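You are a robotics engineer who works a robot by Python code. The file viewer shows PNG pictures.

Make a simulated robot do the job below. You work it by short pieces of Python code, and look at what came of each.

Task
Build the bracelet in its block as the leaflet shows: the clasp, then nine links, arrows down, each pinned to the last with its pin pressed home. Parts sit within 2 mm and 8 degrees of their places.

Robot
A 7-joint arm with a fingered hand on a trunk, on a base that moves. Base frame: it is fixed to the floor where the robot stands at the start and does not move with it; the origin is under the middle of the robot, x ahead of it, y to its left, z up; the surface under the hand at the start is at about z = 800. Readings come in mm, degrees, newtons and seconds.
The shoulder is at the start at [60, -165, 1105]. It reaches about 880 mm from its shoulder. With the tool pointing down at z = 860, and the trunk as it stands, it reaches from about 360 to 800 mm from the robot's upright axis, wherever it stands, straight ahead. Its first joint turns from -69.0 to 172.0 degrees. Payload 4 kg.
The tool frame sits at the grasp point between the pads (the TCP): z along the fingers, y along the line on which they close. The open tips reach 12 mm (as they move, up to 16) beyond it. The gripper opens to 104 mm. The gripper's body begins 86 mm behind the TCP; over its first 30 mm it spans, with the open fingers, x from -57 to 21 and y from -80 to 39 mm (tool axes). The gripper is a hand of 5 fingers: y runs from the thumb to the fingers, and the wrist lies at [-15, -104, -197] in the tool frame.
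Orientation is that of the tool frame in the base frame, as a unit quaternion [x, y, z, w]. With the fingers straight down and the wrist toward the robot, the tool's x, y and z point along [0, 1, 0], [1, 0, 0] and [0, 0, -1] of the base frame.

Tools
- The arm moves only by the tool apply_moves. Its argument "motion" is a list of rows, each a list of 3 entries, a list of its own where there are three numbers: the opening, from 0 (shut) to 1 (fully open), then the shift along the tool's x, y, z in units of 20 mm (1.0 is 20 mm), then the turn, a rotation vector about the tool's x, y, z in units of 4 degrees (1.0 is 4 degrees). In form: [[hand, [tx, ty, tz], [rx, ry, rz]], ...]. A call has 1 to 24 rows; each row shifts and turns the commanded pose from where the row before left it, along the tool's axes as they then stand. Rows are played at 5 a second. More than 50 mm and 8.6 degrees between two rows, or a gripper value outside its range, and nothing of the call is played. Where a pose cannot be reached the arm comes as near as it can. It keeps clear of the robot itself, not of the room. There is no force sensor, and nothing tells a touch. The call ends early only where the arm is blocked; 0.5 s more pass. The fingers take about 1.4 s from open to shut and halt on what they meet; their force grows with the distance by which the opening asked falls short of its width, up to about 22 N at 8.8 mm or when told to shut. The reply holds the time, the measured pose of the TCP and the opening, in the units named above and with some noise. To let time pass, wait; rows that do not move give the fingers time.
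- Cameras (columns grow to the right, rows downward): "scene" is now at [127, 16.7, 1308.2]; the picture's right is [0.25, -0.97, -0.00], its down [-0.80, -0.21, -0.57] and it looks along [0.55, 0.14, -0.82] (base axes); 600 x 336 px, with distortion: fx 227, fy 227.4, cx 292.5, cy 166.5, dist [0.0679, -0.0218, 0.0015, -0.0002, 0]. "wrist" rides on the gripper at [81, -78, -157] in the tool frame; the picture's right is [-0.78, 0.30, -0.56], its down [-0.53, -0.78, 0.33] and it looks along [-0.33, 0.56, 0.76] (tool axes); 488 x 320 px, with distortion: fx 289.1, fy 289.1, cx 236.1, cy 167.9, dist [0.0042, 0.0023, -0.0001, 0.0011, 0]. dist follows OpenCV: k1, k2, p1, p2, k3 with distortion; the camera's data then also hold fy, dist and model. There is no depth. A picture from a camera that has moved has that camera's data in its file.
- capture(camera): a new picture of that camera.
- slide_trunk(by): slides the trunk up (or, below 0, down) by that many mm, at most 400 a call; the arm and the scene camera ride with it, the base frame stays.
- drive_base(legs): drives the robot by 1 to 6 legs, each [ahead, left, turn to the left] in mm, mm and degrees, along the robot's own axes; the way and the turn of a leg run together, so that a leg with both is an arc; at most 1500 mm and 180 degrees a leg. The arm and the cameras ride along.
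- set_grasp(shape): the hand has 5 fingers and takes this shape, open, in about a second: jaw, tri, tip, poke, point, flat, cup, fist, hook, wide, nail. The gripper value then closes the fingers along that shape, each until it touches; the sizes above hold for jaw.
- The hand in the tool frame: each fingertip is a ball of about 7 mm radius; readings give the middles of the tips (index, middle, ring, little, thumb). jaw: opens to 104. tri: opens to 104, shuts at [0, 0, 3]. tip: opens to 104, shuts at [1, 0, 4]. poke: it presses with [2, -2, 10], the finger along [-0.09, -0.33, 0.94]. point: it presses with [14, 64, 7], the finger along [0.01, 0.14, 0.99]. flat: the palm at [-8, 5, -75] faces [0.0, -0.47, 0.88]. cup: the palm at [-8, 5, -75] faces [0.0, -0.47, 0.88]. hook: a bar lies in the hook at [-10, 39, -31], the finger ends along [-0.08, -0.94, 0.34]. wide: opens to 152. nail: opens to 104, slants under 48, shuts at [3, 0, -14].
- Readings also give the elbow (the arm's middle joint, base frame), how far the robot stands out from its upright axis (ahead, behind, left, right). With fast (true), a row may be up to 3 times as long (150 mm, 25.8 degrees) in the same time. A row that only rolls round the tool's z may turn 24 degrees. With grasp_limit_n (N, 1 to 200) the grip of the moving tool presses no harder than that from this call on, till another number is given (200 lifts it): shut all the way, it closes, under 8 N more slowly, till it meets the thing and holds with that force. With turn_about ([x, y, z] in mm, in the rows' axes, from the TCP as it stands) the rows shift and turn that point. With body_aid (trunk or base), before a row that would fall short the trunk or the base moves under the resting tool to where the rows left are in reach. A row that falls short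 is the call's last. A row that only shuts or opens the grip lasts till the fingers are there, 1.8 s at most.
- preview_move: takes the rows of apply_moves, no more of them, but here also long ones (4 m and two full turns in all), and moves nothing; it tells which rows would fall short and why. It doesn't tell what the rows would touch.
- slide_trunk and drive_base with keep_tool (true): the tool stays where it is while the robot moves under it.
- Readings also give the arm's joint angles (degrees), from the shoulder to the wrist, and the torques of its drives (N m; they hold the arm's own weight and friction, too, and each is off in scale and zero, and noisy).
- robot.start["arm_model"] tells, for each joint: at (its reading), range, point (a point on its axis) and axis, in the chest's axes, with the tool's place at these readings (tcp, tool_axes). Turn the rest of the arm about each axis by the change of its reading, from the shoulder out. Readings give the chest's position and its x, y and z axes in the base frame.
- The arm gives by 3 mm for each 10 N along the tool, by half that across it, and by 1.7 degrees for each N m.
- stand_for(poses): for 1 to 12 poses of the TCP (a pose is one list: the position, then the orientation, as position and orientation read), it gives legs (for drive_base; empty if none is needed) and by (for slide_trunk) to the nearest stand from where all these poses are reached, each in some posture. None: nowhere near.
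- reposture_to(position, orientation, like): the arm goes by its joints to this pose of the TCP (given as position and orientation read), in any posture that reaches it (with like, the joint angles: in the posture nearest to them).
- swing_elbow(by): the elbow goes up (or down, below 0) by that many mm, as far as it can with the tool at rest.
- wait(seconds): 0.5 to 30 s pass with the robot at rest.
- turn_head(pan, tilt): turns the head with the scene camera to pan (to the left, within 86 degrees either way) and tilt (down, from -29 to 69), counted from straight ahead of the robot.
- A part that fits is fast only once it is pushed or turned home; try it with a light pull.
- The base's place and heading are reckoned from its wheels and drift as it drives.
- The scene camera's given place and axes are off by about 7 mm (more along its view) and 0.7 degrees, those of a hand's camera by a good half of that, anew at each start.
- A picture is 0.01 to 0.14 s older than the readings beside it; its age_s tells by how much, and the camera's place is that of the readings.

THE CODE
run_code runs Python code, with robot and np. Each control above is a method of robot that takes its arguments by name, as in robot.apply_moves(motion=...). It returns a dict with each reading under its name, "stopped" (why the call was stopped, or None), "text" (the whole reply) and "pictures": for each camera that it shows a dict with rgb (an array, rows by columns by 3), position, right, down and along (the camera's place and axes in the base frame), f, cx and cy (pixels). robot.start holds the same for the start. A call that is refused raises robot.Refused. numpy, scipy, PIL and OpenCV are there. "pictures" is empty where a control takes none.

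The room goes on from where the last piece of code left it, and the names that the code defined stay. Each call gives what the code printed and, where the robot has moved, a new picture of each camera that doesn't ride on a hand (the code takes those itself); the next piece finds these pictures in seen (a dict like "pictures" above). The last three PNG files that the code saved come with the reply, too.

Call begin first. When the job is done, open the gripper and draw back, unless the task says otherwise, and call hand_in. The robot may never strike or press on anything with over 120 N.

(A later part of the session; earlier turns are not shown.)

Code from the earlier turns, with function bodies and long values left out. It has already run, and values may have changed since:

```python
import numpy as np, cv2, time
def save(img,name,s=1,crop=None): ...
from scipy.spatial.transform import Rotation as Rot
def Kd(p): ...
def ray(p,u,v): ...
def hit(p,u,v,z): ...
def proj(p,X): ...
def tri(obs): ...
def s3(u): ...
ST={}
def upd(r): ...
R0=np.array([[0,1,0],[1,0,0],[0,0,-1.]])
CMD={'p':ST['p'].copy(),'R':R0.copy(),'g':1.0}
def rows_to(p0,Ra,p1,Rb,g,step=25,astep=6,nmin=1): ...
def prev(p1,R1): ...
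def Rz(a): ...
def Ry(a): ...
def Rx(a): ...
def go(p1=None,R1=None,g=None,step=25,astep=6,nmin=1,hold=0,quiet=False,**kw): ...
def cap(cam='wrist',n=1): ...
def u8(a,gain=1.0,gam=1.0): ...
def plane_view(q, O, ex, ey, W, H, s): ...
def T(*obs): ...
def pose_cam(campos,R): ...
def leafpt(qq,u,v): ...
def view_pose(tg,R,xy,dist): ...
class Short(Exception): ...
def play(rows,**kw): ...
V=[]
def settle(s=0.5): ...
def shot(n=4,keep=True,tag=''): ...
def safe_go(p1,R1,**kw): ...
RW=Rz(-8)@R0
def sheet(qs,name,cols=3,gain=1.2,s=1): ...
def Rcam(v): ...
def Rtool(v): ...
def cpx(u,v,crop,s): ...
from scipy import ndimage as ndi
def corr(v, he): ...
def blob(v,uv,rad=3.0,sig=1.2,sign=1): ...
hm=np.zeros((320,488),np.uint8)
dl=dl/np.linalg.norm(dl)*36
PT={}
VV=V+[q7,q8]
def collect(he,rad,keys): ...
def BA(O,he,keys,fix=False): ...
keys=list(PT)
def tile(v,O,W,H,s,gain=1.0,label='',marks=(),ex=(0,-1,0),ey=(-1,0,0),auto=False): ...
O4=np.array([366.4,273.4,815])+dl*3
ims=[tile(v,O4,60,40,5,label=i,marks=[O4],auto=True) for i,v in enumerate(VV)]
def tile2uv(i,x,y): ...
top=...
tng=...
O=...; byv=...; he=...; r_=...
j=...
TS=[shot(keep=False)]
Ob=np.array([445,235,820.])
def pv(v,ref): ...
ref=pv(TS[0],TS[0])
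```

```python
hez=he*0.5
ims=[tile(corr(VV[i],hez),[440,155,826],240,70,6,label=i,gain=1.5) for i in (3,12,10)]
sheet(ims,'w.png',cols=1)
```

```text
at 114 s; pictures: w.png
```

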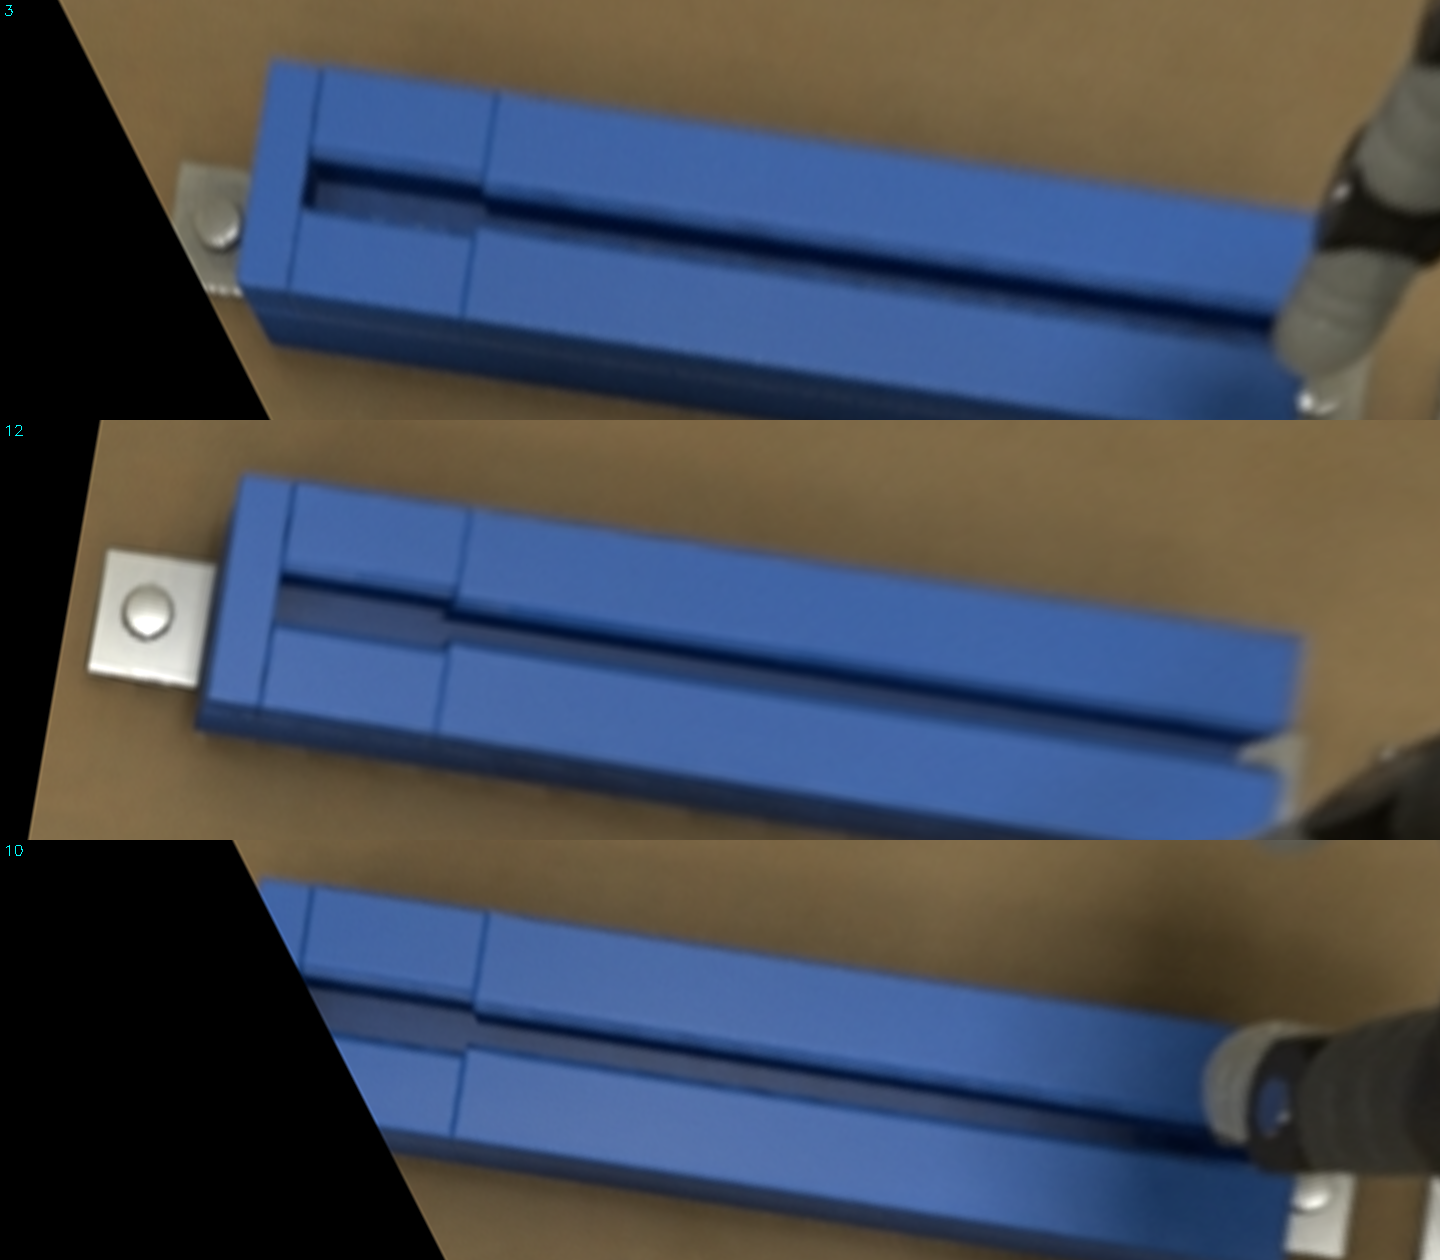

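```python
from scipy.sparse import lil_matrix
KW,DW=Kd(V[0])
def projc(Xc):
    x=Xc[...,0]/Xc[...,2];y=Xc[...,1]/Xc[...,2];d=DW
    r2=x*x+y*y;k=1+d[0]*r2+d[1]*r2*r2
    return np.stack([KW[0,0]*(x*k+2*d[2]*x*y+d[3]*(r2+2*x*x))+KW[0,2],KW[1,1]*(y*k+d[2]*(r2+2*y*y)+2*d[3]*x*y)+KW[1,2]],-1)
def campose(v,he,dv=None):
    if 'Rc' not in v: v['Rc']=Rcam(v);v['pc']=v['position'].copy()
    Rc=v['Rc'];R2=Rc@Rot.from_rotvec(np.radians(he[:3])).as_matrix();P=v['pc']+Rc@he[3:6]
    if dv is not None:
        R2=Rot.from_rotvec(np.radians(dv[:3])).as_matrix()@R2;P=P+dv[3:6]
    return R2,P
def asview(v,pose):
    o=dict(v);o['position']=pose[1];o['right'],o['down'],o['along']=pose[0].T;return o
def pj(pose,X): return projc((np.asarray(X,float)-pose[1])@pose[0])
def frame(par):
    c,s=np.cos(np.radians(par[3])),np.sin(np.radians(par[3]))
    return np.array(par[:3]),np.array([[s,c,0],[-c,s,0],[0,0,1.]]) # columns a (-y), b (+x), z
def toW(par,L): o,M=frame(par);return o+np.asarray(L,float)@M.T
def toL(par,X): o,M=frame(par);return (np.asarray(X,float)-o)@M
# block: ox,oy,oz,yaw,w,a0,a1,H,ap
def blk_edges(P):
    w,a0,a1,H,ap=P[4:9]
    # name,start,end,normal(local),signal,polarity(along normal),n samples
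    return [('far',(a0+2,w,0),(a1-2,w,0),(0,1,0),'BR',-1,50),
     ('near',(a0+2,-w,0),(a1-2,-w,0),(0,-1,0),'B',-1,50),
     ('bot',(a0+3,-w,-H),(a1-3,-w,-H),(0,-1,0),'BR',-1,40),
     ('end0',(a0,-w+2,0),(a0,w-2,0),(-1,0,0),'BR',-1,14),
     ('end1a',(a1,6,0),(a1,w-2,0),(1,0,0),'BR',-1,6),
     ('end1b',(a1,-6,0),(a1,-w+2,0),(1,0,0),'BR',-1,6),
     ('s0a',(0,8,0),(0,w-2,0),(1,0,0),'B',0,5),('s0b',(0,-8,0),(0,-w+2,0),(1,0,0),'B',0,5),
     ('s1a',(ap,8,0),(ap,w-2,0),(1,0,0),'B',0,5),('s1b',(ap,-8,0),(ap,-w+2,0),(1,0,0),'B',0,5)]
def blk_vis(name,cl,P):
    if name in('near','bot'): return cl[1]<-P[4]-25
    return True
def sigimg(v,sg):
    a=v['rgb'].astype(np.float32)
    if sg=='BR': return a[...,2]-a[...,0]
    if sg=='B': return a[...,2]
    if sg=='R': return a[...,0]
    if sg=='RB': return a[...,0]-a[...,2]
    return a.mean(2)
def meas_edges(v,pose,P,edges,vis,rng,mask=None,thr=2.0):
    mask=hm if mask is None else mask
    out=[];cl=toL(P,pose[1]);ts=np.arange(-rng-3,rng+3.01,0.25)
    for ei,(name,A,B,N,sg,pol,n) in enumerate(edges(P)):
        if not vis(name,cl,P): continue
        f=np.linspace(0,1,n);L=np.array(A)+f[:,None]*(np.array(B)-np.array(A));X=toW(P,L)
        ok=((X-pose[1])@pose[0][:,2])>30
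        uv=pj(pose,X);tg=pj(pose,toW(P,L+0.01*(np.array(B)-np.array(A))))-uv;tg/=np.linalg.norm(tg,axis=1)[:,None]
        nn=np.stack([-tg[:,1],tg[:,0]],1);nn*=np.sign(((pj(pose,toW(P,L+0.5*np.array(N)))-uv)*nn).sum(1))[:,None]
        m=rng+4;ok&=(uv[:,0]>m)&(uv[:,0]<487-m)&(uv[:,1]>m)&(uv[:,1]<319-m)
        if not ok.any(): continue
        ii=np.where(ok)[0];ii=ii[mask[uv[ii,1].astype(int),uv[ii,0].astype(int)]==0]
        if len(ii)==0: continue
        im=sigimg(v,sg);prof=0
        for o in (-1,0,1):
            Q=uv[ii,None,:]+nn[ii,None,:]*ts[None,:,None]+tg[ii,None,:]*o
            prof=prof+ndi.map_coordinates(im,[Q[...,1],Q[...,0]],order=3,mode='nearest')/3
        g=ndi.gaussian_filter1d(prof,2.5,axis=1,order=1)*4*pol if pol else ndi.gaussian_filter1d(prof,3,axis=1,order=2)*16
        g[:,:12]=-1e9;g[:,-12:]=-1e9
        k=g.argmax(1)
        for j,i in enumerate(ii):
            kk=k[j]
            if kk<=12 or kk>=len(ts)-13 or g[j,kk]<(thr if pol else thr*0.4): continue
            a,b,c=g[j,kk-1:kk+2];t=ts[kk]+0.25*0.5*(a-c)/(a-2*b+c)
            out.append((ei,f[i],*(uv[i]+nn[i]*t),*nn[i],g[j,kk]))
    return np.array(out).reshape(-1,7)
def edge_res(pose,P,edges,E):
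    if len(E)==0: return np.zeros(0)
    ed=edges(P);A=np.array([e[1] for e in ed],float);B=np.array([e[2] for e in ed],float);ei=E[:,0].astype(int)
    L=A[ei]+E[:,1:2]*(B[ei]-A[ei])
    return ((pj(pose,toW(P,L))-E[:,2:4])*E[:,4:6]).sum(1)
def overlay(v,pose,P,edges,E=None,s=3,gain=1.4):
    im=cv2.resize(u8(v['rgb'],gain),None,fx=s,fy=s,interpolation=cv2.INTER_CUBIC)
    for e in edges(P):
        L=np.array(e[1])+np.linspace(0,1,e[6])[:,None]*(np.array(e[2])-np.array(e[1]))
        for u in pj(pose,toW(P,L)):
            if abs(u).max()<2000: cv2.circle(im,(int((u[0]+.5)*s),int((u[1]+.5)*s)),1,(255,0,0),-1)
    if E is not None:
        for u in E[:,2:4]: cv2.circle(im,(int((u[0]+.5)*s),int((u[1]+.5)*s)),1,(0,255,0),-1)
    return im
# seed by triangulating corners from the three tiles
def t2uv(i,row,x,y):
    X=np.array([440,155,826.])+np.array([0,-1,0])*(x-720)/6+np.array([-1,0,0])*(y-420*row-210)/6
    return (corr(VV[i],hez),*proj(corr(VV[i],hez),X)[0])
print(tri([t2uv(3,0,499,93),t2uv(12,1,470,510),t2uv(10,2,488,913)]))
print(tri([t2uv(3,0,464,317),t2uv(12,1,437,736),t2uv(10,2,454,1137)]))
print(tri([t2uv(3,0,323,68),t2uv(12,1,295,484),t2uv(10,2,313,886)]))
print(tri([t2uv(3,0,272,58),t2uv(12,1,245,474)]))
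print(tri([t2uv(3,0,273,343),t2uv(12,1,196,729)]))
```

```text
(array([465.24972063, 193.51222607, 817.50794538]), [1.44, 1.81, 2.13])
(array([426.10872603, 199.44681404, 817.95717202]), [1.52, 2.13, 2.54])
(array([469.79920595, 223.9430723 , 817.4649236 ]), [1.35, 1.99, 2.36])
(array([470.82273355, 232.34086066, 817.37210542]), [1.24, 1.22])
(array([432.50304072, 238.21696504, 795.39488273]), [1.54, 1.37])
at 114 s; pictures: none, as the robot has not moved
```

```python
PB=np.array([450.,226.5,818,-8.5,20,-8,180,22,31])
DV=np.zeros((len(VV),6))
SIG=np.array([0.06]*3+[0.6]*3)
def fullBA(he,PB,DV,EO,O,keys,sig=SIG,fs=0.4,nfev=30,LF=None):
    nv=len(DV);idx={k:j for j,k in enumerate(keys)};npb=len(PB)
    byv={i:[o for o in O if o[0]==i] for i in range(nv)}
    x0=np.concatenate([he,PB,DV.ravel()]+[PT[k] for k in keys]);o1=6+npb;o2=o1+6*nv
    pi={i:np.array([idx[o[1]] for o in byv[i]],int) for i in range(nv)};pu={i:np.array([o[2:4] for o in byv[i]]).reshape(-1,2) for i in range(nv)}
    def res(x,split=False):
        out=[];X=x[o2:].reshape(-1,3)
        for i in range(nv):
            dv=x[o1+6*i:o1+6*i+6];pose=campose(VV[i],x[:6],dv)
            r1=edge_res(pose,x[6:o1],blk_edges,EO[i])*0.6;r2=(pj(pose,X[pi[i]])-pu[i]).ravel()
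            rr=np.concatenate([r1,r2]);rr=np.sign(rr)*np.sqrt(2*fs*fs*(np.sqrt(1+(rr/fs)**2)-1))/0.3 if not split else (r1/0.6,r2)
            out+= [rr,dv/sig] if not split else [rr]
        if split: return out
        out.append(x[:6]/np.array([1,1,1,8,8,8.]));out.append((x[o2:]-x0[o2:])*0.01)
        return np.concatenate(out)
    S=lil_matrix((len(res(x0)),len(x0)),dtype=int);r=0
    for i in range(nv):
        n1=len(EO[i]);n2=2*len(pi[i])
        S[r:r+n1+n2+6,o1+6*i:o1+6*i+6]=1;S[r:r+n1+n2,:6]=1;S[r:r+n1,6:o1]=1
        for j,k in enumerate(pi[i]): S[r+n1+2*j:r+n1+2*j+2,o2+3*k:o2+3*k+3]=1
        r+=n1+n2+6
    for j in range(6): S[r+j,j]=1
    for j in range(len(x0)-o2): S[r+6+j,o2+j]=1
    from scipy.optimize._numdiff import approx_derivative,group_columns
    S=S.tocsr();grp=group_columns(S);x=x0.copy()
    for it in range(nfev):
        f=res(x);J=approx_derivative(res,x,method='2-point',abs_step=1e-4,f0=f,sparsity=(S,grp));Hh=(J.T@J).toarray()
        dx=-np.linalg.solve(Hh+1e-6*np.eye(len(x)),J.T@f);st=1
        while (res(x+st*dx)**2).sum()>(f**2).sum() and st>0.01: st/=2
        x=x+st*dx
        if np.abs(st*dx).max()<2e-3: break
    for k,j in idx.items(): PT[k]=x[o2+3*j:o2+3*j+3]
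    sd=np.sqrt(np.diag(np.linalg.inv(Hh+1e-6*np.eye(len(x)))))
    return x[:6],x[6:o1],x[o1:o2].reshape(-1,6),res(x,True),sd
he=np.zeros(6)
t0=time.time()
for rng in (12,6,3,2):
    vis=(lambda n,c,P: n in('far','bot','end0','end1a','end1b') and blk_vis(n,c,P)) if rng>5 else blk_vis
    EO=[meas_edges(v,campose(v,he,DV[i]),PB,blk_edges,vis,rng) for i,v in enumerate(VV)]
    he,PB,DV,rs,sd=fullBA(he,PB,DV,EO,[],[],fs=1.0 if rng>5 else 0.4,nfev=12)
    print(rng,he.round(2),PB.round(2),np.median(abs(np.concatenate([a[0] for a in rs]))),DV.std(0).round(2),time.time()-t0)
print(sd[:15].round(2))
sheet([overlay(VV[i],campose(VV[i],he,DV[i]),PB,blk_edges,EO[i])[:800,:1000] for i in (3,12,17,9)],'w.png',cols=2,s=0.8)
```

```text
12 [ -0.37   0.21   0.03   0.77  -2.89 -10.6 ] [ 854.27 2804.24  823.3    -8.91   19.61 2597.29 2783.45   22.15   31.  ] 0.15066615372190237 [0.03 0.02 0.06 0.54 0.57 0.93] 3.1479151248931885
6 [ -0.34   0.21  -0.03   0.95  -2.95 -10.97] [ 940.63 3388.25  823.63   -8.82   19.58 3187.55 3373.78   22.31   31.  ] 0.15343432953643701 [0.03 0.03 0.06 0.59 0.62 1.07] 5.859365463256836
3 [-0.17  0.02 -0.07 -0.26 -0.9  -8.58] [1246.73 5422.54  820.55   -8.73   20.21 5244.38 5430.52   20.21   31.  ] 0.13755917981072516 [0.04 0.02 0.04 0.43 0.55 0.35] 9.102501392364502
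2 [-0.12  0.02 -0.11 -0.19 -0.76 -8.7 ] [1306.37 5848.01  820.71   -8.67   20.19 5673.97 5860.11   20.28   31.  ] 0.12525560302948435 [0.03 0.02 0.03 0.44 0.56 0.35] 12.780159711837769
[6.0000e-02 7.0000e-02 7.0000e-02 7.0000e-01 5.5000e-01 9.0000e-01
 6.7500e+01 4.3581e+02 9.8000e-01 8.0000e-02 4.0000e-02 4.4093e+02
 4.4093e+02 8.0000e-02 1.0000e+03]
at 114 s; pictures: w.png
```

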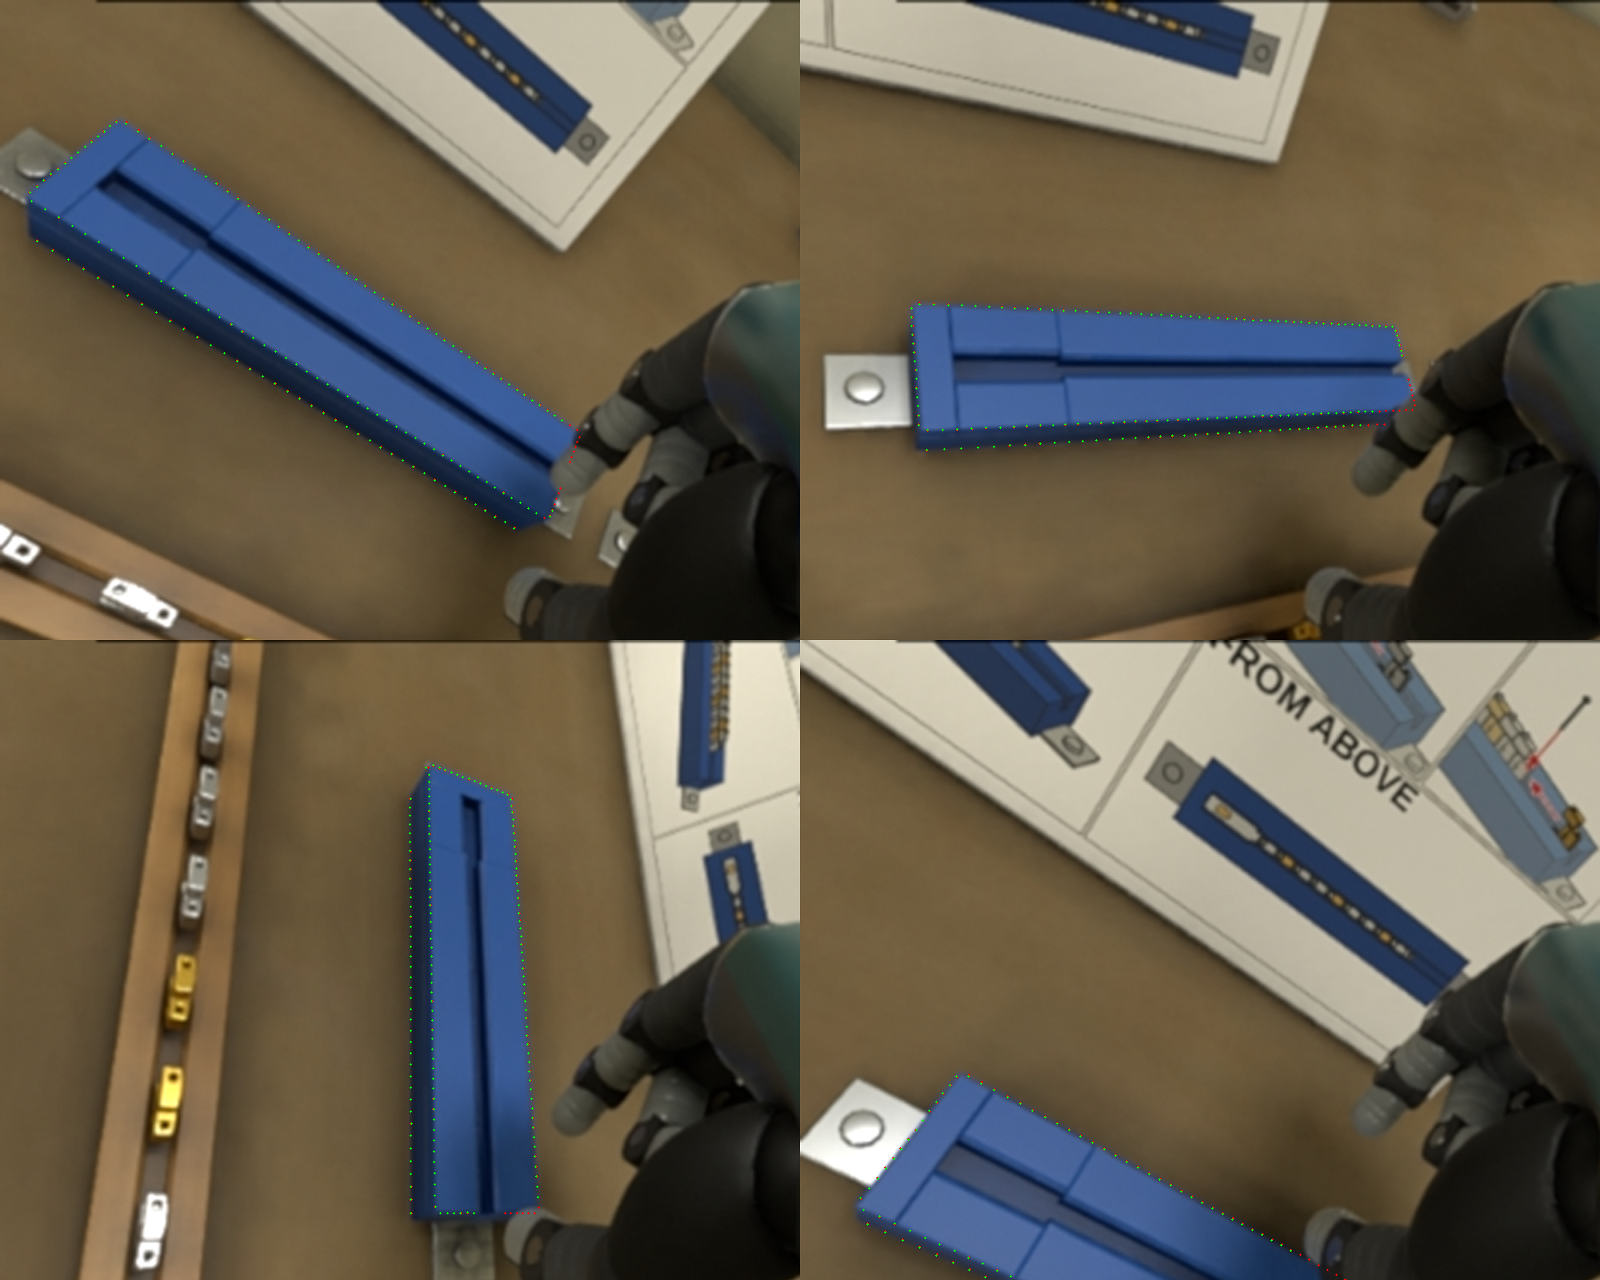

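```python
o=toW(PB,[PB[5]+8,0,0]);PB=np.array([*o,PB[3],PB[4],-8,PB[6]-PB[5]-8,PB[7],31.]);print(PB)
def blk_vis(name,cl,P):
    if name in('near','bot'): return cl[1]<-P[4]-25
    if name in('end1a','end1b'): return cl[0]<P[6]-10
    return True
def collect2(rad,keys):
    O=[]
    for i,v in enumerate(VV):
        pose=campose(v,he,DV[i])
        for k in keys:
            d=PT[k]-pose[1]
            if d@pose[0][:,2]<20 or -d[2]/np.linalg.norm(d)<0.7: continue
            uv=pj(pose,PT[k])
            if not(6<uv[0]<481 and 6<uv[1]<313) or hm[int(uv[1]),int(uv[0])]: continue
            b=blob(v,uv,rad)
            if b and b[2]>0.08: O.append((i,k,b[0],b[1],b[2]))
    return O
EO=[meas_edges(v,campose(v,he,DV[i]),PB,blk_edges,blk_vis,3) for i,v in enumerate(VV)]
O=[(i,('top',4),*tile2uv(i,*xy),1) for i,xy in top.items()]+[(i,('tng',4),*tile2uv(i,*xy),1) for i,xy in tng.items()]
he,PB,DV,rs,sd=fullBA(he,PB,DV,EO,O,[('top',4),('tng',4)],nfev=12)
print(he.round(2),PB.round(2),PT[('top',4)],PT[('tng',4)])
for k in range(9):
    PT[('top',k)]=PT[('top',4)]+dl*(k-4);PT[('tng',k)]=PT[('tng',4)]+dl*(k-4)
for rad in (3,1.8):
    EO=[meas_edges(v,campose(v,he,DV[i]),PB,blk_edges,blk_vis,2) for i,v in enumerate(VV)]
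    O=collect2(rad,keys)
    he,PB,DV,rs,sd=fullBA(he,PB,DV,EO,O,keys,nfev=12)
    print(len(O),he.round(2),PB.round(2),np.median(abs(np.concatenate([a[0] for a in rs]))),np.median(abs(np.concatenate([a[1] for a in rs]))),DV.std(0).round(2))
print(sd[:15].round(2))
for k in keys: print(k,toL(PB,PT[k]).round(2),sum(o[1]==k for o in O))
print(DV.round(2))
```

```text
[449.43556823 231.03282829 820.71170766  -8.67425486  20.19495504
  -8.         178.13955756  20.27874975  31.        ]
[-0.18  0.18  0.17 -0.62 -1.   -9.23] [449.59 229.47 821.24  -9.    20.11  -9.43 176.68  20.61  30.85] [339.55075008 175.39000853 826.23783251] [337.49833392 163.44306711 820.4264592 ]
114 [-0.22  0.17  0.11 -0.29 -1.43 -9.33] [449.61 229.39 821.73  -8.95  20.08  -9.42 176.52  20.64  30.82] 0.05873024209128867 0.10719650960944449 [0.03 0.02 0.03 0.45 0.53 0.34]
150 [-0.22  0.2   0.14 -0.59 -1.31 -9.05] [449.62 229.38 821.49  -8.99  20.08  -9.42 176.46  20.61  30.8 ] 0.05796013125710281 0.10737733425114726 [0.03 0.02 0.03 0.49 0.56 0.34]
[0.07 0.06 0.07 0.6  0.48 0.84 0.34 0.36 0.9  0.1  0.04 0.04 0.35 0.07
 0.07]
('top', 0) [ -72.87 -100.16    4.78] 1
('tng', 0) [-60.88 -99.25  -0.64] 3
('top', 1) [-36.24 -97.96  -6.49] 2
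('tng', 1) [ -26.12 -100.4     0.69] 7
('top', 2) [   0.69 -100.07    5.04] 11
('tng', 2) [  12.57 -100.15   -1.08] 14
('top', 3) [  35.68 -100.04    5.06] 14
('tng', 3) [  47.51 -100.09   -1.1 ] 15
('top', 4) [ 70.59 -99.97   4.97] 14
('tng', 4) [  82.41 -100.08   -1.17] 12
('top', 5) [105.55 -99.99   5.06] 14
('tng', 5) [ 117.38 -100.12   -1.  ] 10
('top', 6) [ 140.4  -100.19    5.39] 13
('tng', 6) [ 156.34 -100.16   -0.51] 2
('top', 7) [ 175.33 -100.12    5.54] 11
('tng', 7) [ 191.12 -100.57    0.26] 5
('top', 8) [ 214.52 -100.09    4.75] 0
('tng', 8) [ 226.58 -100.77   -1.05] 2
[[ 0.02  0.01 -0.04  0.14  0.09 -0.98]
 [-0.   -0.04 -0.02  1.07 -0.51 -0.23]
 [ 0.    0.04 -0.02 -0.72 -0.13 -0.07]
 [ 0.03 -0.02 -0.03  0.35  0.93 -0.15]
 [-0.03 -0.01  0.04  0.18 -0.43  0.29]
 [-0.06  0.03  0.03 -0.58 -0.7   0.09]
 [ 0.02  0.01 -0.    0.03  0.34  0.09]
 [ 0.03 -0.   -0.    0.31  0.44  0.14]
 [ 0.02 -0.02  0.06  0.44  0.44 -0.43]
 [ 0.01  0.01  0.02 -0.64  0.38  0.52]
 [-0.02  0.01  0.01 -0.38 -0.5  -0.  ]
 [-0.01  0.    0.01 -0.35  0.06  0.45]
 [-0.04  0.    0.01  0.43 -0.66  0.29]
 [-0.02  0.03  0.01 -0.58 -0.38 -0.24]
 [-0.02  0.    0.04  0.39  0.06  0.44]
 [-0.03  0.   -0.02  0.16 -0.86 -0.15]
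 [ 0.02 -0.   -0.06  0.18  0.54 -0.17]
 [-0.01  0.01 -0.09  0.2  -0.68  0.31]
 [ 0.05  0.01  0.07 -0.12  0.77  0.12]
 [-0.01 -0.   -0.02  0.45 -0.17 -0.16]
 [ 0.01 -0.03  0.01  0.75  0.04 -0.13]
 [ 0.06  0.03  0.   -0.71  0.89 -0.44]
 [-0.02  0.03  0.01 -0.72 -0.43  0.04]
 [ 0.   -0.   -0.01  0.3  -0.6  -0.14]
 [ 0.03 -0.02  0.01 -0.54  1.09  0.53]]
at 114 s; pictures: none, as the robot has not moved
```

```python
for k in range(9):
    PT[('top',k)]=toW(PB,[0.68+34.97*(k-2),-100.03,5.03]);PT[('tng',k)]=toW(PB,[12.53+34.97*(k-2),-100.1,-1.1])
YAW=PB[3];RW=Rz(YAW)@R0
go([420,100,900],RW)
VP=[]
plan=[([400,-30,868],RW),([390,-90,868],RW),([380,-150,868],RW),([370,-220,868],RW),([365,-270,868],RW),([410,-260,868],RW),([430,-190,868],RW),([440,-120,868],RW),([450,-60,868],RW),([400,-60,875],Rz(-50)@R0),([420,-180,875],Rz(35)@R0),([400,-120,875],Rz(-9)@Ry(-15)@R0)]
for pp,RR in plan:
    if safe_go(pp,RR): VP.append(shot(keep=False))
sheet(VP,'w.png')
print(ST['r']['text'])
```

```text
t 115.0 pos [418.5 101.3 898.6] err [-1.5  1.3 -1.4] rot err [ 0.22 -0.26 -0.18] w 23.9
skip [420, -180, 875] would fall short: row 10 (row 10: joint 7 at its end (1 is at the shoulder); short by 9.0 mm and 6.0 degrees; another posture of the arm reaches the l
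skip [400, -120, 875] would fall short: row 9, 10 (row 9: joint 3, 5 at its end (1 is at the shoulder); short by 4.0 mm and 3.0 degrees; another posture of the arm reaches 
t: 133.4
position: [398.8, -59.3, 873.9]
orientation: [0.94, 0.341, -0.001, -0.001]
grip_width: 23.9
shape: tip
fingertips: [[0.4, 19.5, 4.3], [-8.6, -3.5, -46.8], [-25.1, -7.5, -55.1], [-35.9, -8.1, -62.0], [0.0, -21.2, 3.4]]
joint angles: [85.9, 46.0, -108.2, 118.3, -132.7, 95.4, -51.9]
joint torques: [17.29, 0.3, 7.07, 0.64, -0.55, 0.3, 0.23]
elbow: [223.0, -276.0, 1171.3]
trunk travel left (down, up): [-691.0, 219.0]
robot x, y, heading: [-91.4, 118.0, 0.2]
stands out: [530.0, 240.0, 240.0, 471.0]
chest position: [-86.2, 117.1, 1195.4]
chest axes: [[1.0, 0.0021, -0.0025], [-0.0021, 1.0, 0.0026], [0.0025, -0.0026, 1.0]]
head pan, tilt: [10.0, 55.1]
at 133 s; pictures: scene, w.png
```

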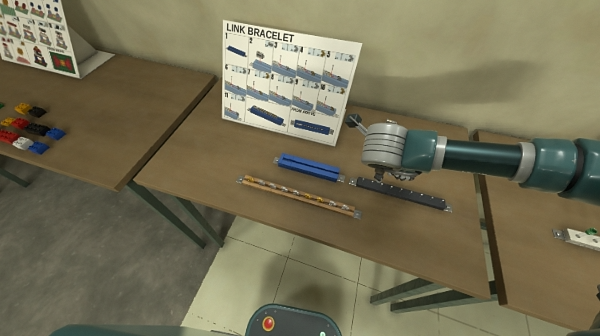

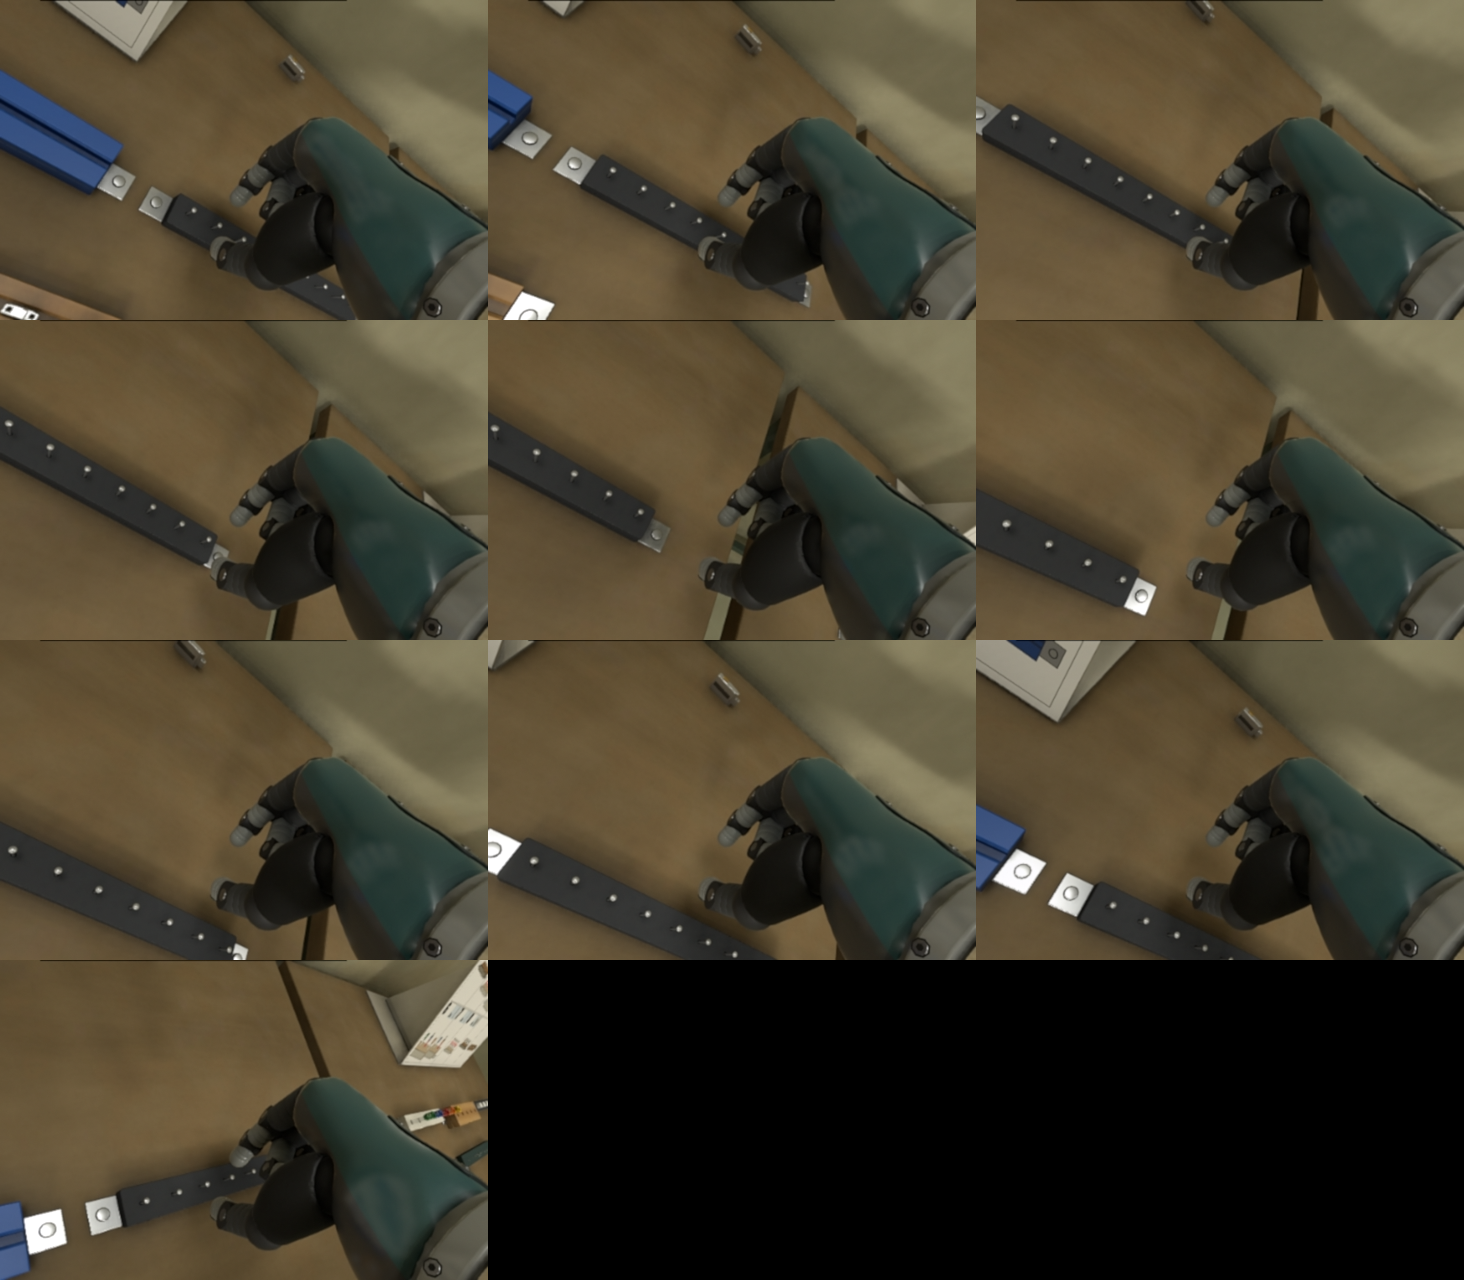

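```python
save(u8(VP[2]['rgb'],2.2,0.8),'w.png',7,crop=(0,90,220,240))
def AV(v): return asview(v,campose(v,he))
hd={1:[(125,170),(156,189),(184,205),(211,220),(236,235)],2:[(39,119),(77,141),(112,161),(144,180),(173,197),(201,213),(226,227)],7:[(46,220),(88,240),(125,258),(159,274),(191,288),(220,302)],8:[(136,265),(170,281),(201,295)],0:[(194,210),(220,225)],9:[(147,241),(179,232),(207,224)]}
for k in range(3):
    X,e=tri([(AV(VP[i]),*hd[i][k]) for i in hd if len(hd[i])>k]);print(toL(PB,X).round(2),e)
ims=[tile(AV(VP[i]),toW(PB,[350,0,-3]),280,60,5,gain=2,label=i,ex=frame(PB)[1][:,0],ey=-frame(PB)[1][:,1]) for i in (2,6,7,3)]
sheet(ims,'w2.png',cols=1)
```

```text
[248.21  -0.68   7.02] [0.57, 1.81, 1.0, 1.0, 1.07, 1.14]
[274.19  -0.85   7.02] [0.53, 1.5, 0.75, 0.96, 1.13, 1.35]
[299.75  -0.81   6.75] [0.28, 0.99, 0.29, 1.65, 0.82]
at 133 s; pictures: w.png, w2.png
```

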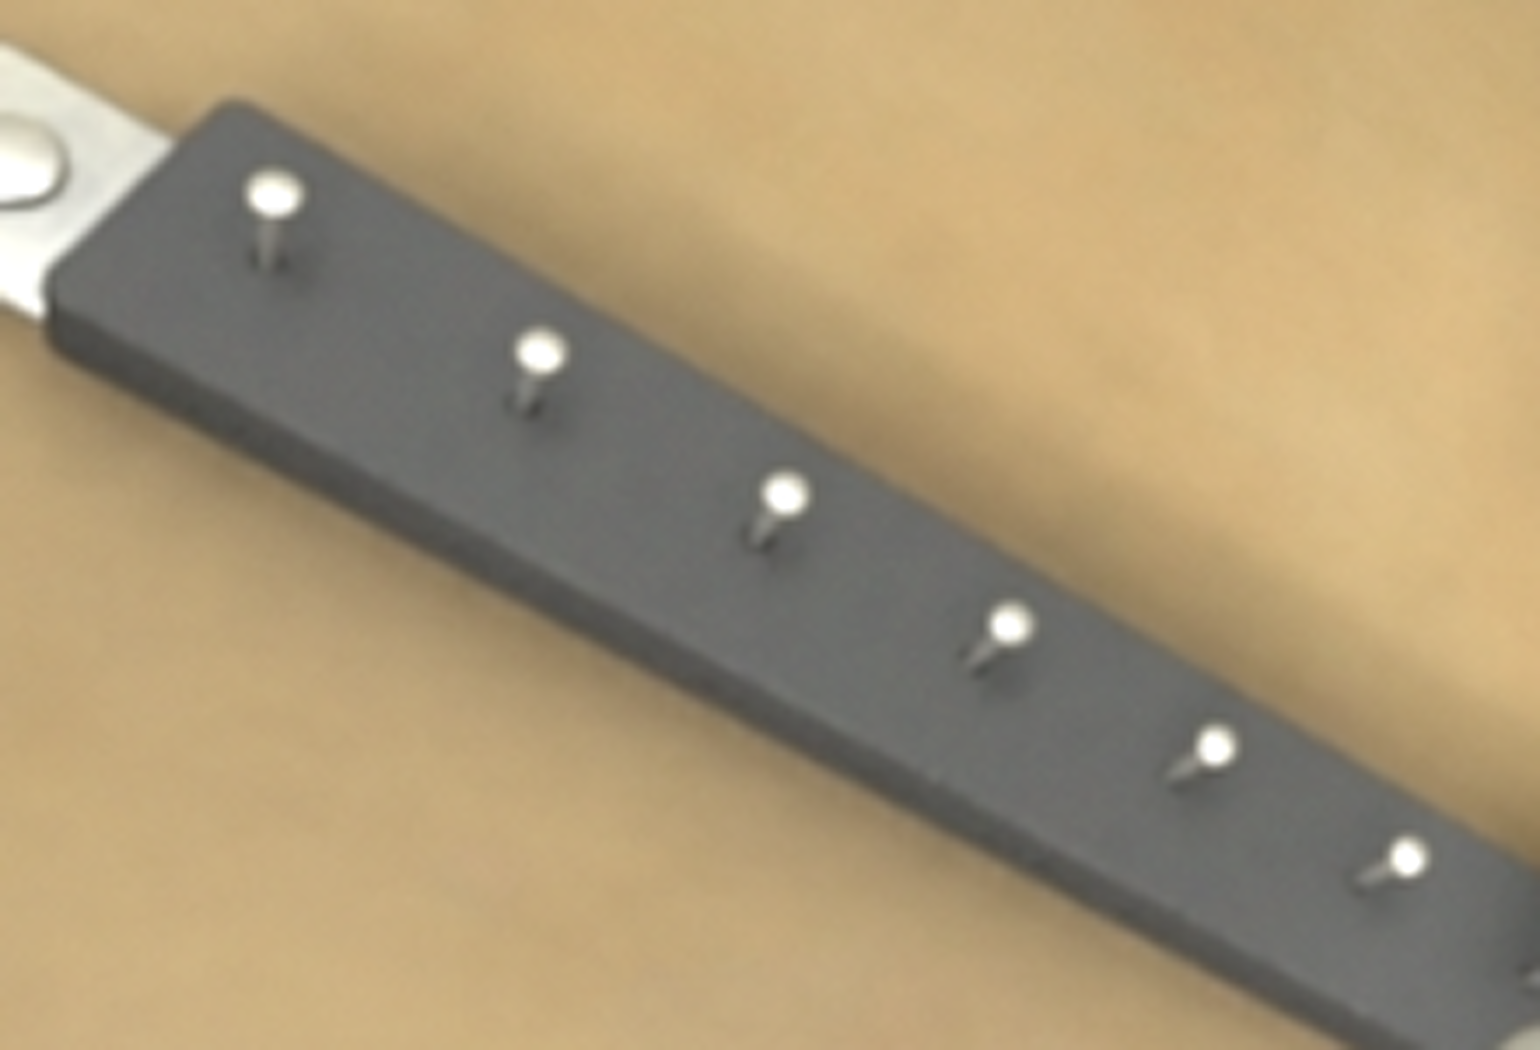

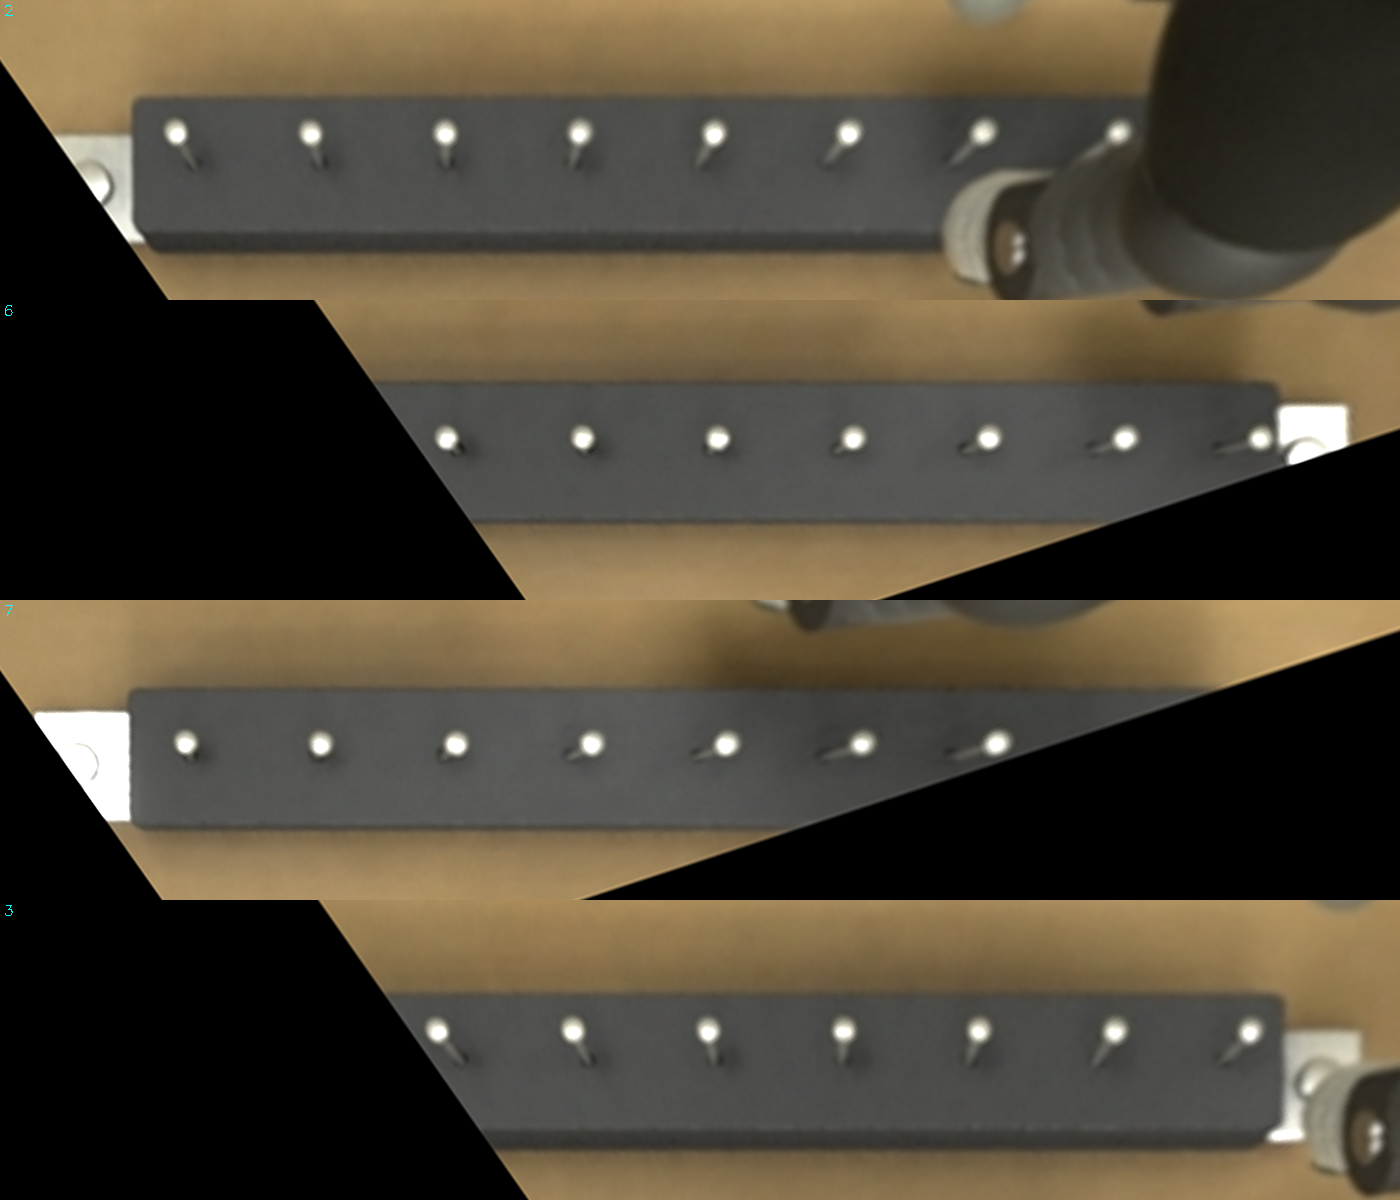

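```python
_blk=blk_edges
def blk_edges(P):
    E=_blk(P)
    if len(P)>9:
        H=P[7];pb,pw,pa0,pa1,pz=P[9:14]
        E+=[('pfar',(pa0+3,pb+pw,pz),(pa1-3,pb+pw,pz),(0,1,0),'RB',1,60),
            ('pbot',(pa0+4,pb-pw,-H),(pa1-4,pb-pw,-H),(0,-1,0),'RB',1,50),
            ('pnear',(pa0+4,pb-pw,pz),(pa1-4,pb-pw,pz),(0,-1,0),'L',-1,50),
            ('pe0',(pa0,pb-6,pz),(pa0,pb+6,pz),(-1,0,0),'L',1,8),
            ('pe1',(pa1,pb-6,pz),(pa1,pb+6,pz),(1,0,0),'L',1,8)]
    if len(P)>14:
        lb,lw,la0,la1,lz=P[14:19]
        E+=[('lfar',(la0+3,lb+lw,lz),(la1-3,lb+lw,lz),(0,1,0),'R',-1,70),
            ('lnear',(la0+3,lb-lw,lz),(la1-3,lb-lw,lz),(0,-1,0),'R',-1,70),
            ('le0a',(la0,lb+5,lz),(la0,lb+lw-3,lz),(-1,0,0),'RB',-1,4),('le0b',(la0,lb-5,lz),(la0,lb-lw+3,lz),(-1,0,0),'RB',-1,4),
            ('le1a',(la1,lb+5,lz),(la1,lb+lw-3,lz),(1,0,0),'RB',-1,4),('le1b',(la1,lb-5,lz),(la1,lb-lw+3,lz),(1,0,0),'RB',-1,4)]
    return E
def blk_vis(name,cl,P):
    if name in('near','bot'): return cl[1]<-P[4]-25
    if name in('end1a','end1b'): return cl[0]<P[6]-10
    if name in('pbot','pnear'): return cl[1]<-45
    if name=='pe0': return cl[0]>P[11]+5
    if name=='pe1': return cl[0]<P[12]-5
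    if name in('le0a','le0b'): return cl[0]>P[16]+5
    if name in('le1a','le1b'): return cl[0]<P[17]-5
    if name=='lfar': return cl[1]<-95
    return True
Ma=frame(PB)[1][:,0];Mb=frame(PB)[1][:,1];Mz=np.array([0,0,1.])
ims=[tile(asview(VV[i],campose(VV[i],he,DV[i])),toW(PB,[75,-100,-11]),350,50,4,gain=1.3,label=i,ex=Ma,ey=-Mb) for i in (1,2,5,6,14)]
sheet(ims,'w2.png',cols=1)
```

```text
at 133 s; pictures: w2.png
```

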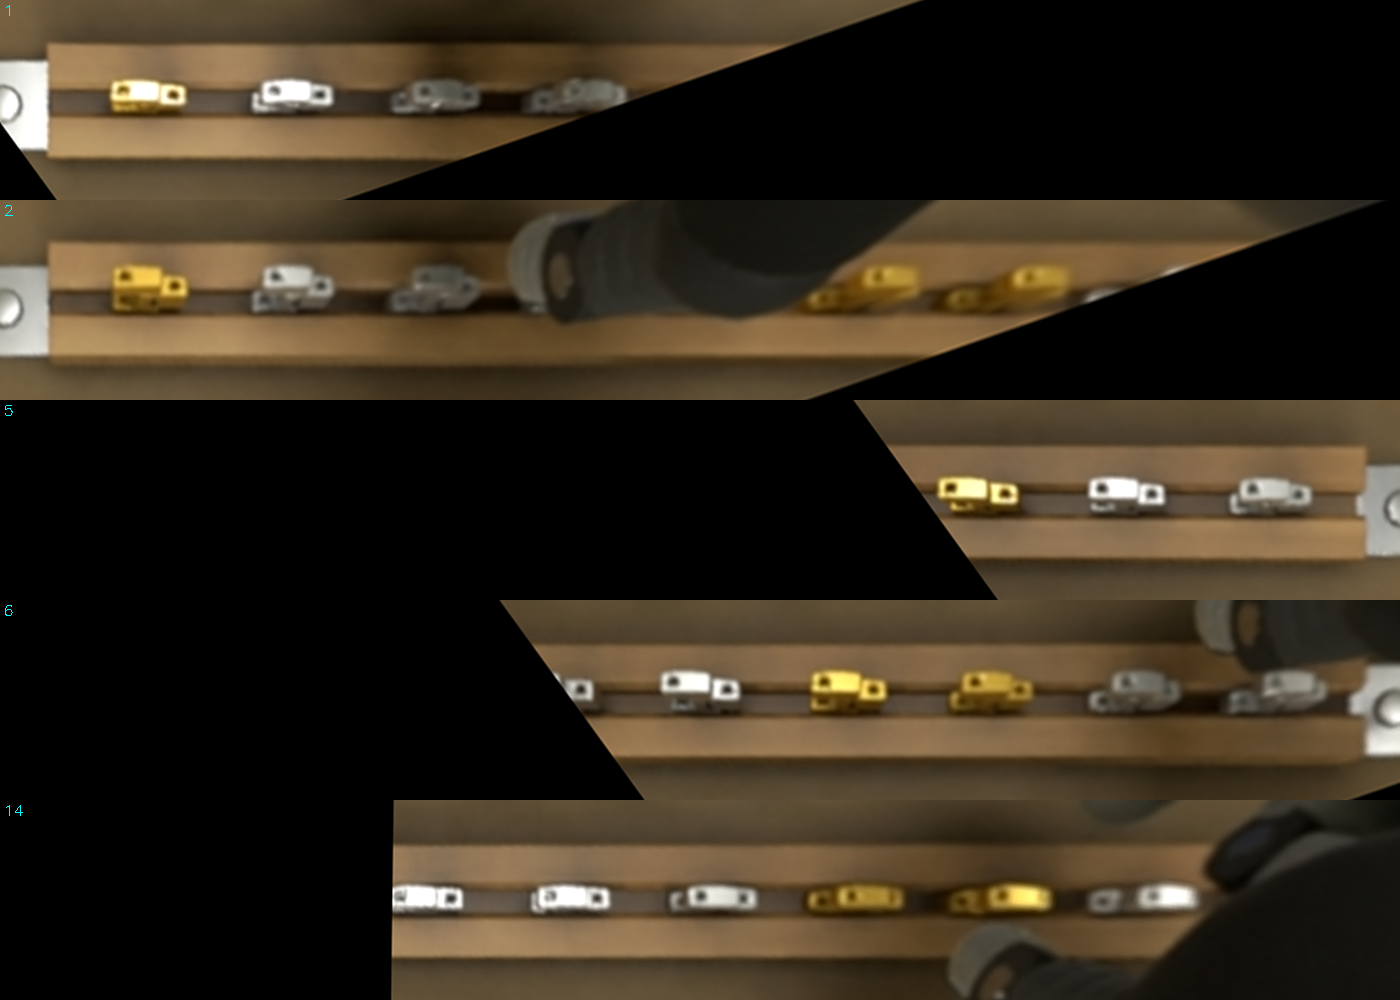

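```python
VV=VV+VP;DV=np.vstack([DV,np.zeros((len(VP),6))])
PB=np.concatenate([PB[:9],[-0.8,14,236.5,466,-7],[-100,14,-88,241,-11.5]])
for k in range(9): PT[('pin',k)]=toW(PB,[248.1+26*k,-0.7,7])
keys=list(PT)
def collect2(rad,keys,views=None):
    O=[]
    for i,v in enumerate(VV):
        pose=campose(v,he,DV[i])
        O+=[(i,)+o for o in collect1(v,pose,rad,keys)]
    return O
def collect1(v,pose,rad,keys,mask=None):
    mask=hm if mask is None else mask
    O=[]
    for k in keys:
        d=PT[k]-pose[1]
        if d@pose[0][:,2]<20 or -d[2]/np.linalg.norm(d)<0.72: continue
        uv=pj(pose,PT[k])
        if not(6<uv[0]<481 and 6<uv[1]<313) or mask[int(uv[1]),int(uv[0])]: continue
        b=blob(v,uv,rad) if k[0]!='pin' else blob(v,uv,rad,sig=2.2,sign=-1)
        if b and b[2]>0.08: O.append((k,b[0],b[1],b[2]))
    return O
for rng in (4,2.5,2):
    EO=[meas_edges(v,campose(v,he,DV[i]),PB,blk_edges,blk_vis,rng) for i,v in enumerate(VV)]
    O=collect2(rng,keys)
    he,PB,DV,rs,sd=fullBA(he,PB,DV,EO,O,keys,nfev=8)
    print(len(O),he.round(2),PB.round(2),np.median(abs(np.concatenate([a[0] for a in rs]))),np.median(abs(np.concatenate([a[1] for a in rs]))),DV.std(0).round(2))
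print(sd[:25].round(2))
for k in keys: print(k,toL(PB,PT[k]).round(2),sum(o[1]==k for o in O))
ed=blk_edges(PB);allE=np.vstack(EO);allr=np.concatenate([a[0] for a in rs])
for i,e in enumerate(ed):
    m=allE[:,0]==i
    if m.any(): print(e[0],m.sum(),np.median(allr[m]).round(2),np.median(abs(allr[m])).round(2),np.percentile(abs(allr[m]),90).round(2))
```

```text
221 [-0.22  0.22  0.15 -0.48 -1.44 -9.91] [ 4.4966e+02  2.2954e+02  8.2178e+02 -9.0100e+00  2.0120e+01 -9.4400e+00
  1.7689e+02  2.0670e+01  3.0870e+01 -3.2000e-01  1.4060e+01  2.3498e+02
  4.6838e+02 -8.1100e+00 -1.0045e+02  1.4000e+01 -8.8300e+01  2.4169e+02
 -1.0560e+01] 0.06905352341950954 0.0842014539235052 [0.04 0.02 0.04 0.46 0.58 0.43]
225 [-0.23  0.21  0.14 -0.49 -1.47 -9.78] [ 4.4967e+02  2.2953e+02  8.2173e+02 -9.0000e+00  2.0110e+01 -9.4400e+00
  1.7680e+02  2.0670e+01  3.0860e+01 -3.3000e-01  1.4060e+01  2.3500e+02
  4.6842e+02 -8.1200e+00 -1.0043e+02  1.3990e+01 -8.8280e+01  2.4156e+02
 -1.0460e+01] 0.06438077090575599 0.08143428232669692 [0.03 0.02 0.04 0.47 0.59 0.42]
225 [-0.24  0.2   0.14 -0.48 -1.51 -9.74] [ 4.4967e+02  2.2953e+02  8.2170e+02 -9.0000e+00  2.0110e+01 -9.4400e+00
  1.7679e+02  2.0680e+01  3.0860e+01 -3.4000e-01  1.4060e+01  2.3501e+02
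  4.6844e+02 -8.1000e+00 -1.0043e+02  1.3990e+01 -8.8270e+01  2.4152e+02
 -1.0410e+01] 0.06383019823293365 0.08088695066489038 [0.03 0.02 0.04 0.47 0.59 0.42]
[0.04 0.04 0.04 0.57 0.42 0.73 0.31 0.32 0.88 0.05 0.02 0.04 0.19 0.06
 0.05 0.06 0.03 0.25 0.41 0.12 0.11 0.02 0.13 0.27 0.12]
('top', 0) [-69.36 -99.83   4.69] 3
('tng', 0) [ -57.3  -100.21   -1.22] 4
('top', 1) [ -34.3  -100.24    5.08] 8
('tng', 1) [ -22.32 -100.28   -1.11] 9
('top', 2) [   0.67 -100.36    5.19] 11
('tng', 2) [  12.59 -100.36   -1.08] 14
('top', 3) [  35.72 -100.24    5.14] 14
('tng', 3) [  47.58 -100.29   -1.02] 15
('top', 4) [  70.69 -100.16    5.03] 14
('tng', 4) [  82.54 -100.27   -1.11] 12
('top', 5) [ 105.73 -100.23    5.2 ] 13
('tng', 5) [ 117.57 -100.32   -0.98] 9
('top', 6) [ 140.65 -100.35    5.39] 13
('tng', 6) [ 152.6  -100.35   -0.96] 9
('top', 7) [ 175.72 -100.29    5.46] 12
('tng', 7) [ 187.7  -100.39   -1.14] 6
('top', 8) [ 210.95 -100.45    4.67] 5
('tng', 8) [ 222.75 -100.56   -1.28] 2
('pin', 0) [247.78  -0.45   5.99] 8
('pin', 1) [273.76  -0.66   6.13] 6
('pin', 2) [299.72  -0.64   6.17] 7
('pin', 3) [325.66  -0.65   6.41] 7
('pin', 4) [351.58  -0.71   6.16] 5
('pin', 5) [377.53  -0.66   6.31] 6
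('pin', 6) [403.43  -0.58   6.27] 5
('pin', 7) [429.41  -0.72   6.55] 4
('pin', 8) [455.39  -0.63   6.02] 4
far 932 -0.02 0.04 0.12
near 904 -0.01 0.05 0.14
bot 765 0.01 0.07 0.16
end0 278 0.02 0.12 0.34
end1a 49 -0.01 0.05 0.17
end1b 58 -0.0 0.07 0.19
s0a 101 0.08 0.13 0.23
s0b 95 -0.02 0.09 0.25
s1a 106 0.02 0.07 0.21
s1b 103 0.01 0.08 0.23
pfar 504 -0.01 0.06 0.17
pbot 198 -0.01 0.06 0.17
pnear 161 0.01 0.07 0.22
pe0 16 0.01 0.06 0.12
pe1 40 -0.02 0.16 0.31
lfar 717 0.01 0.11 0.29
lnear 616 0.03 0.07 0.22
le0a 16 -0.05 0.1 0.36
le0b 16 0.07 0.1 0.25
le1a 16 0.01 0.16 0.34
le1b 8 0.04 0.06 0.22
at 133 s; pictures: none, as the robot has not moved
```

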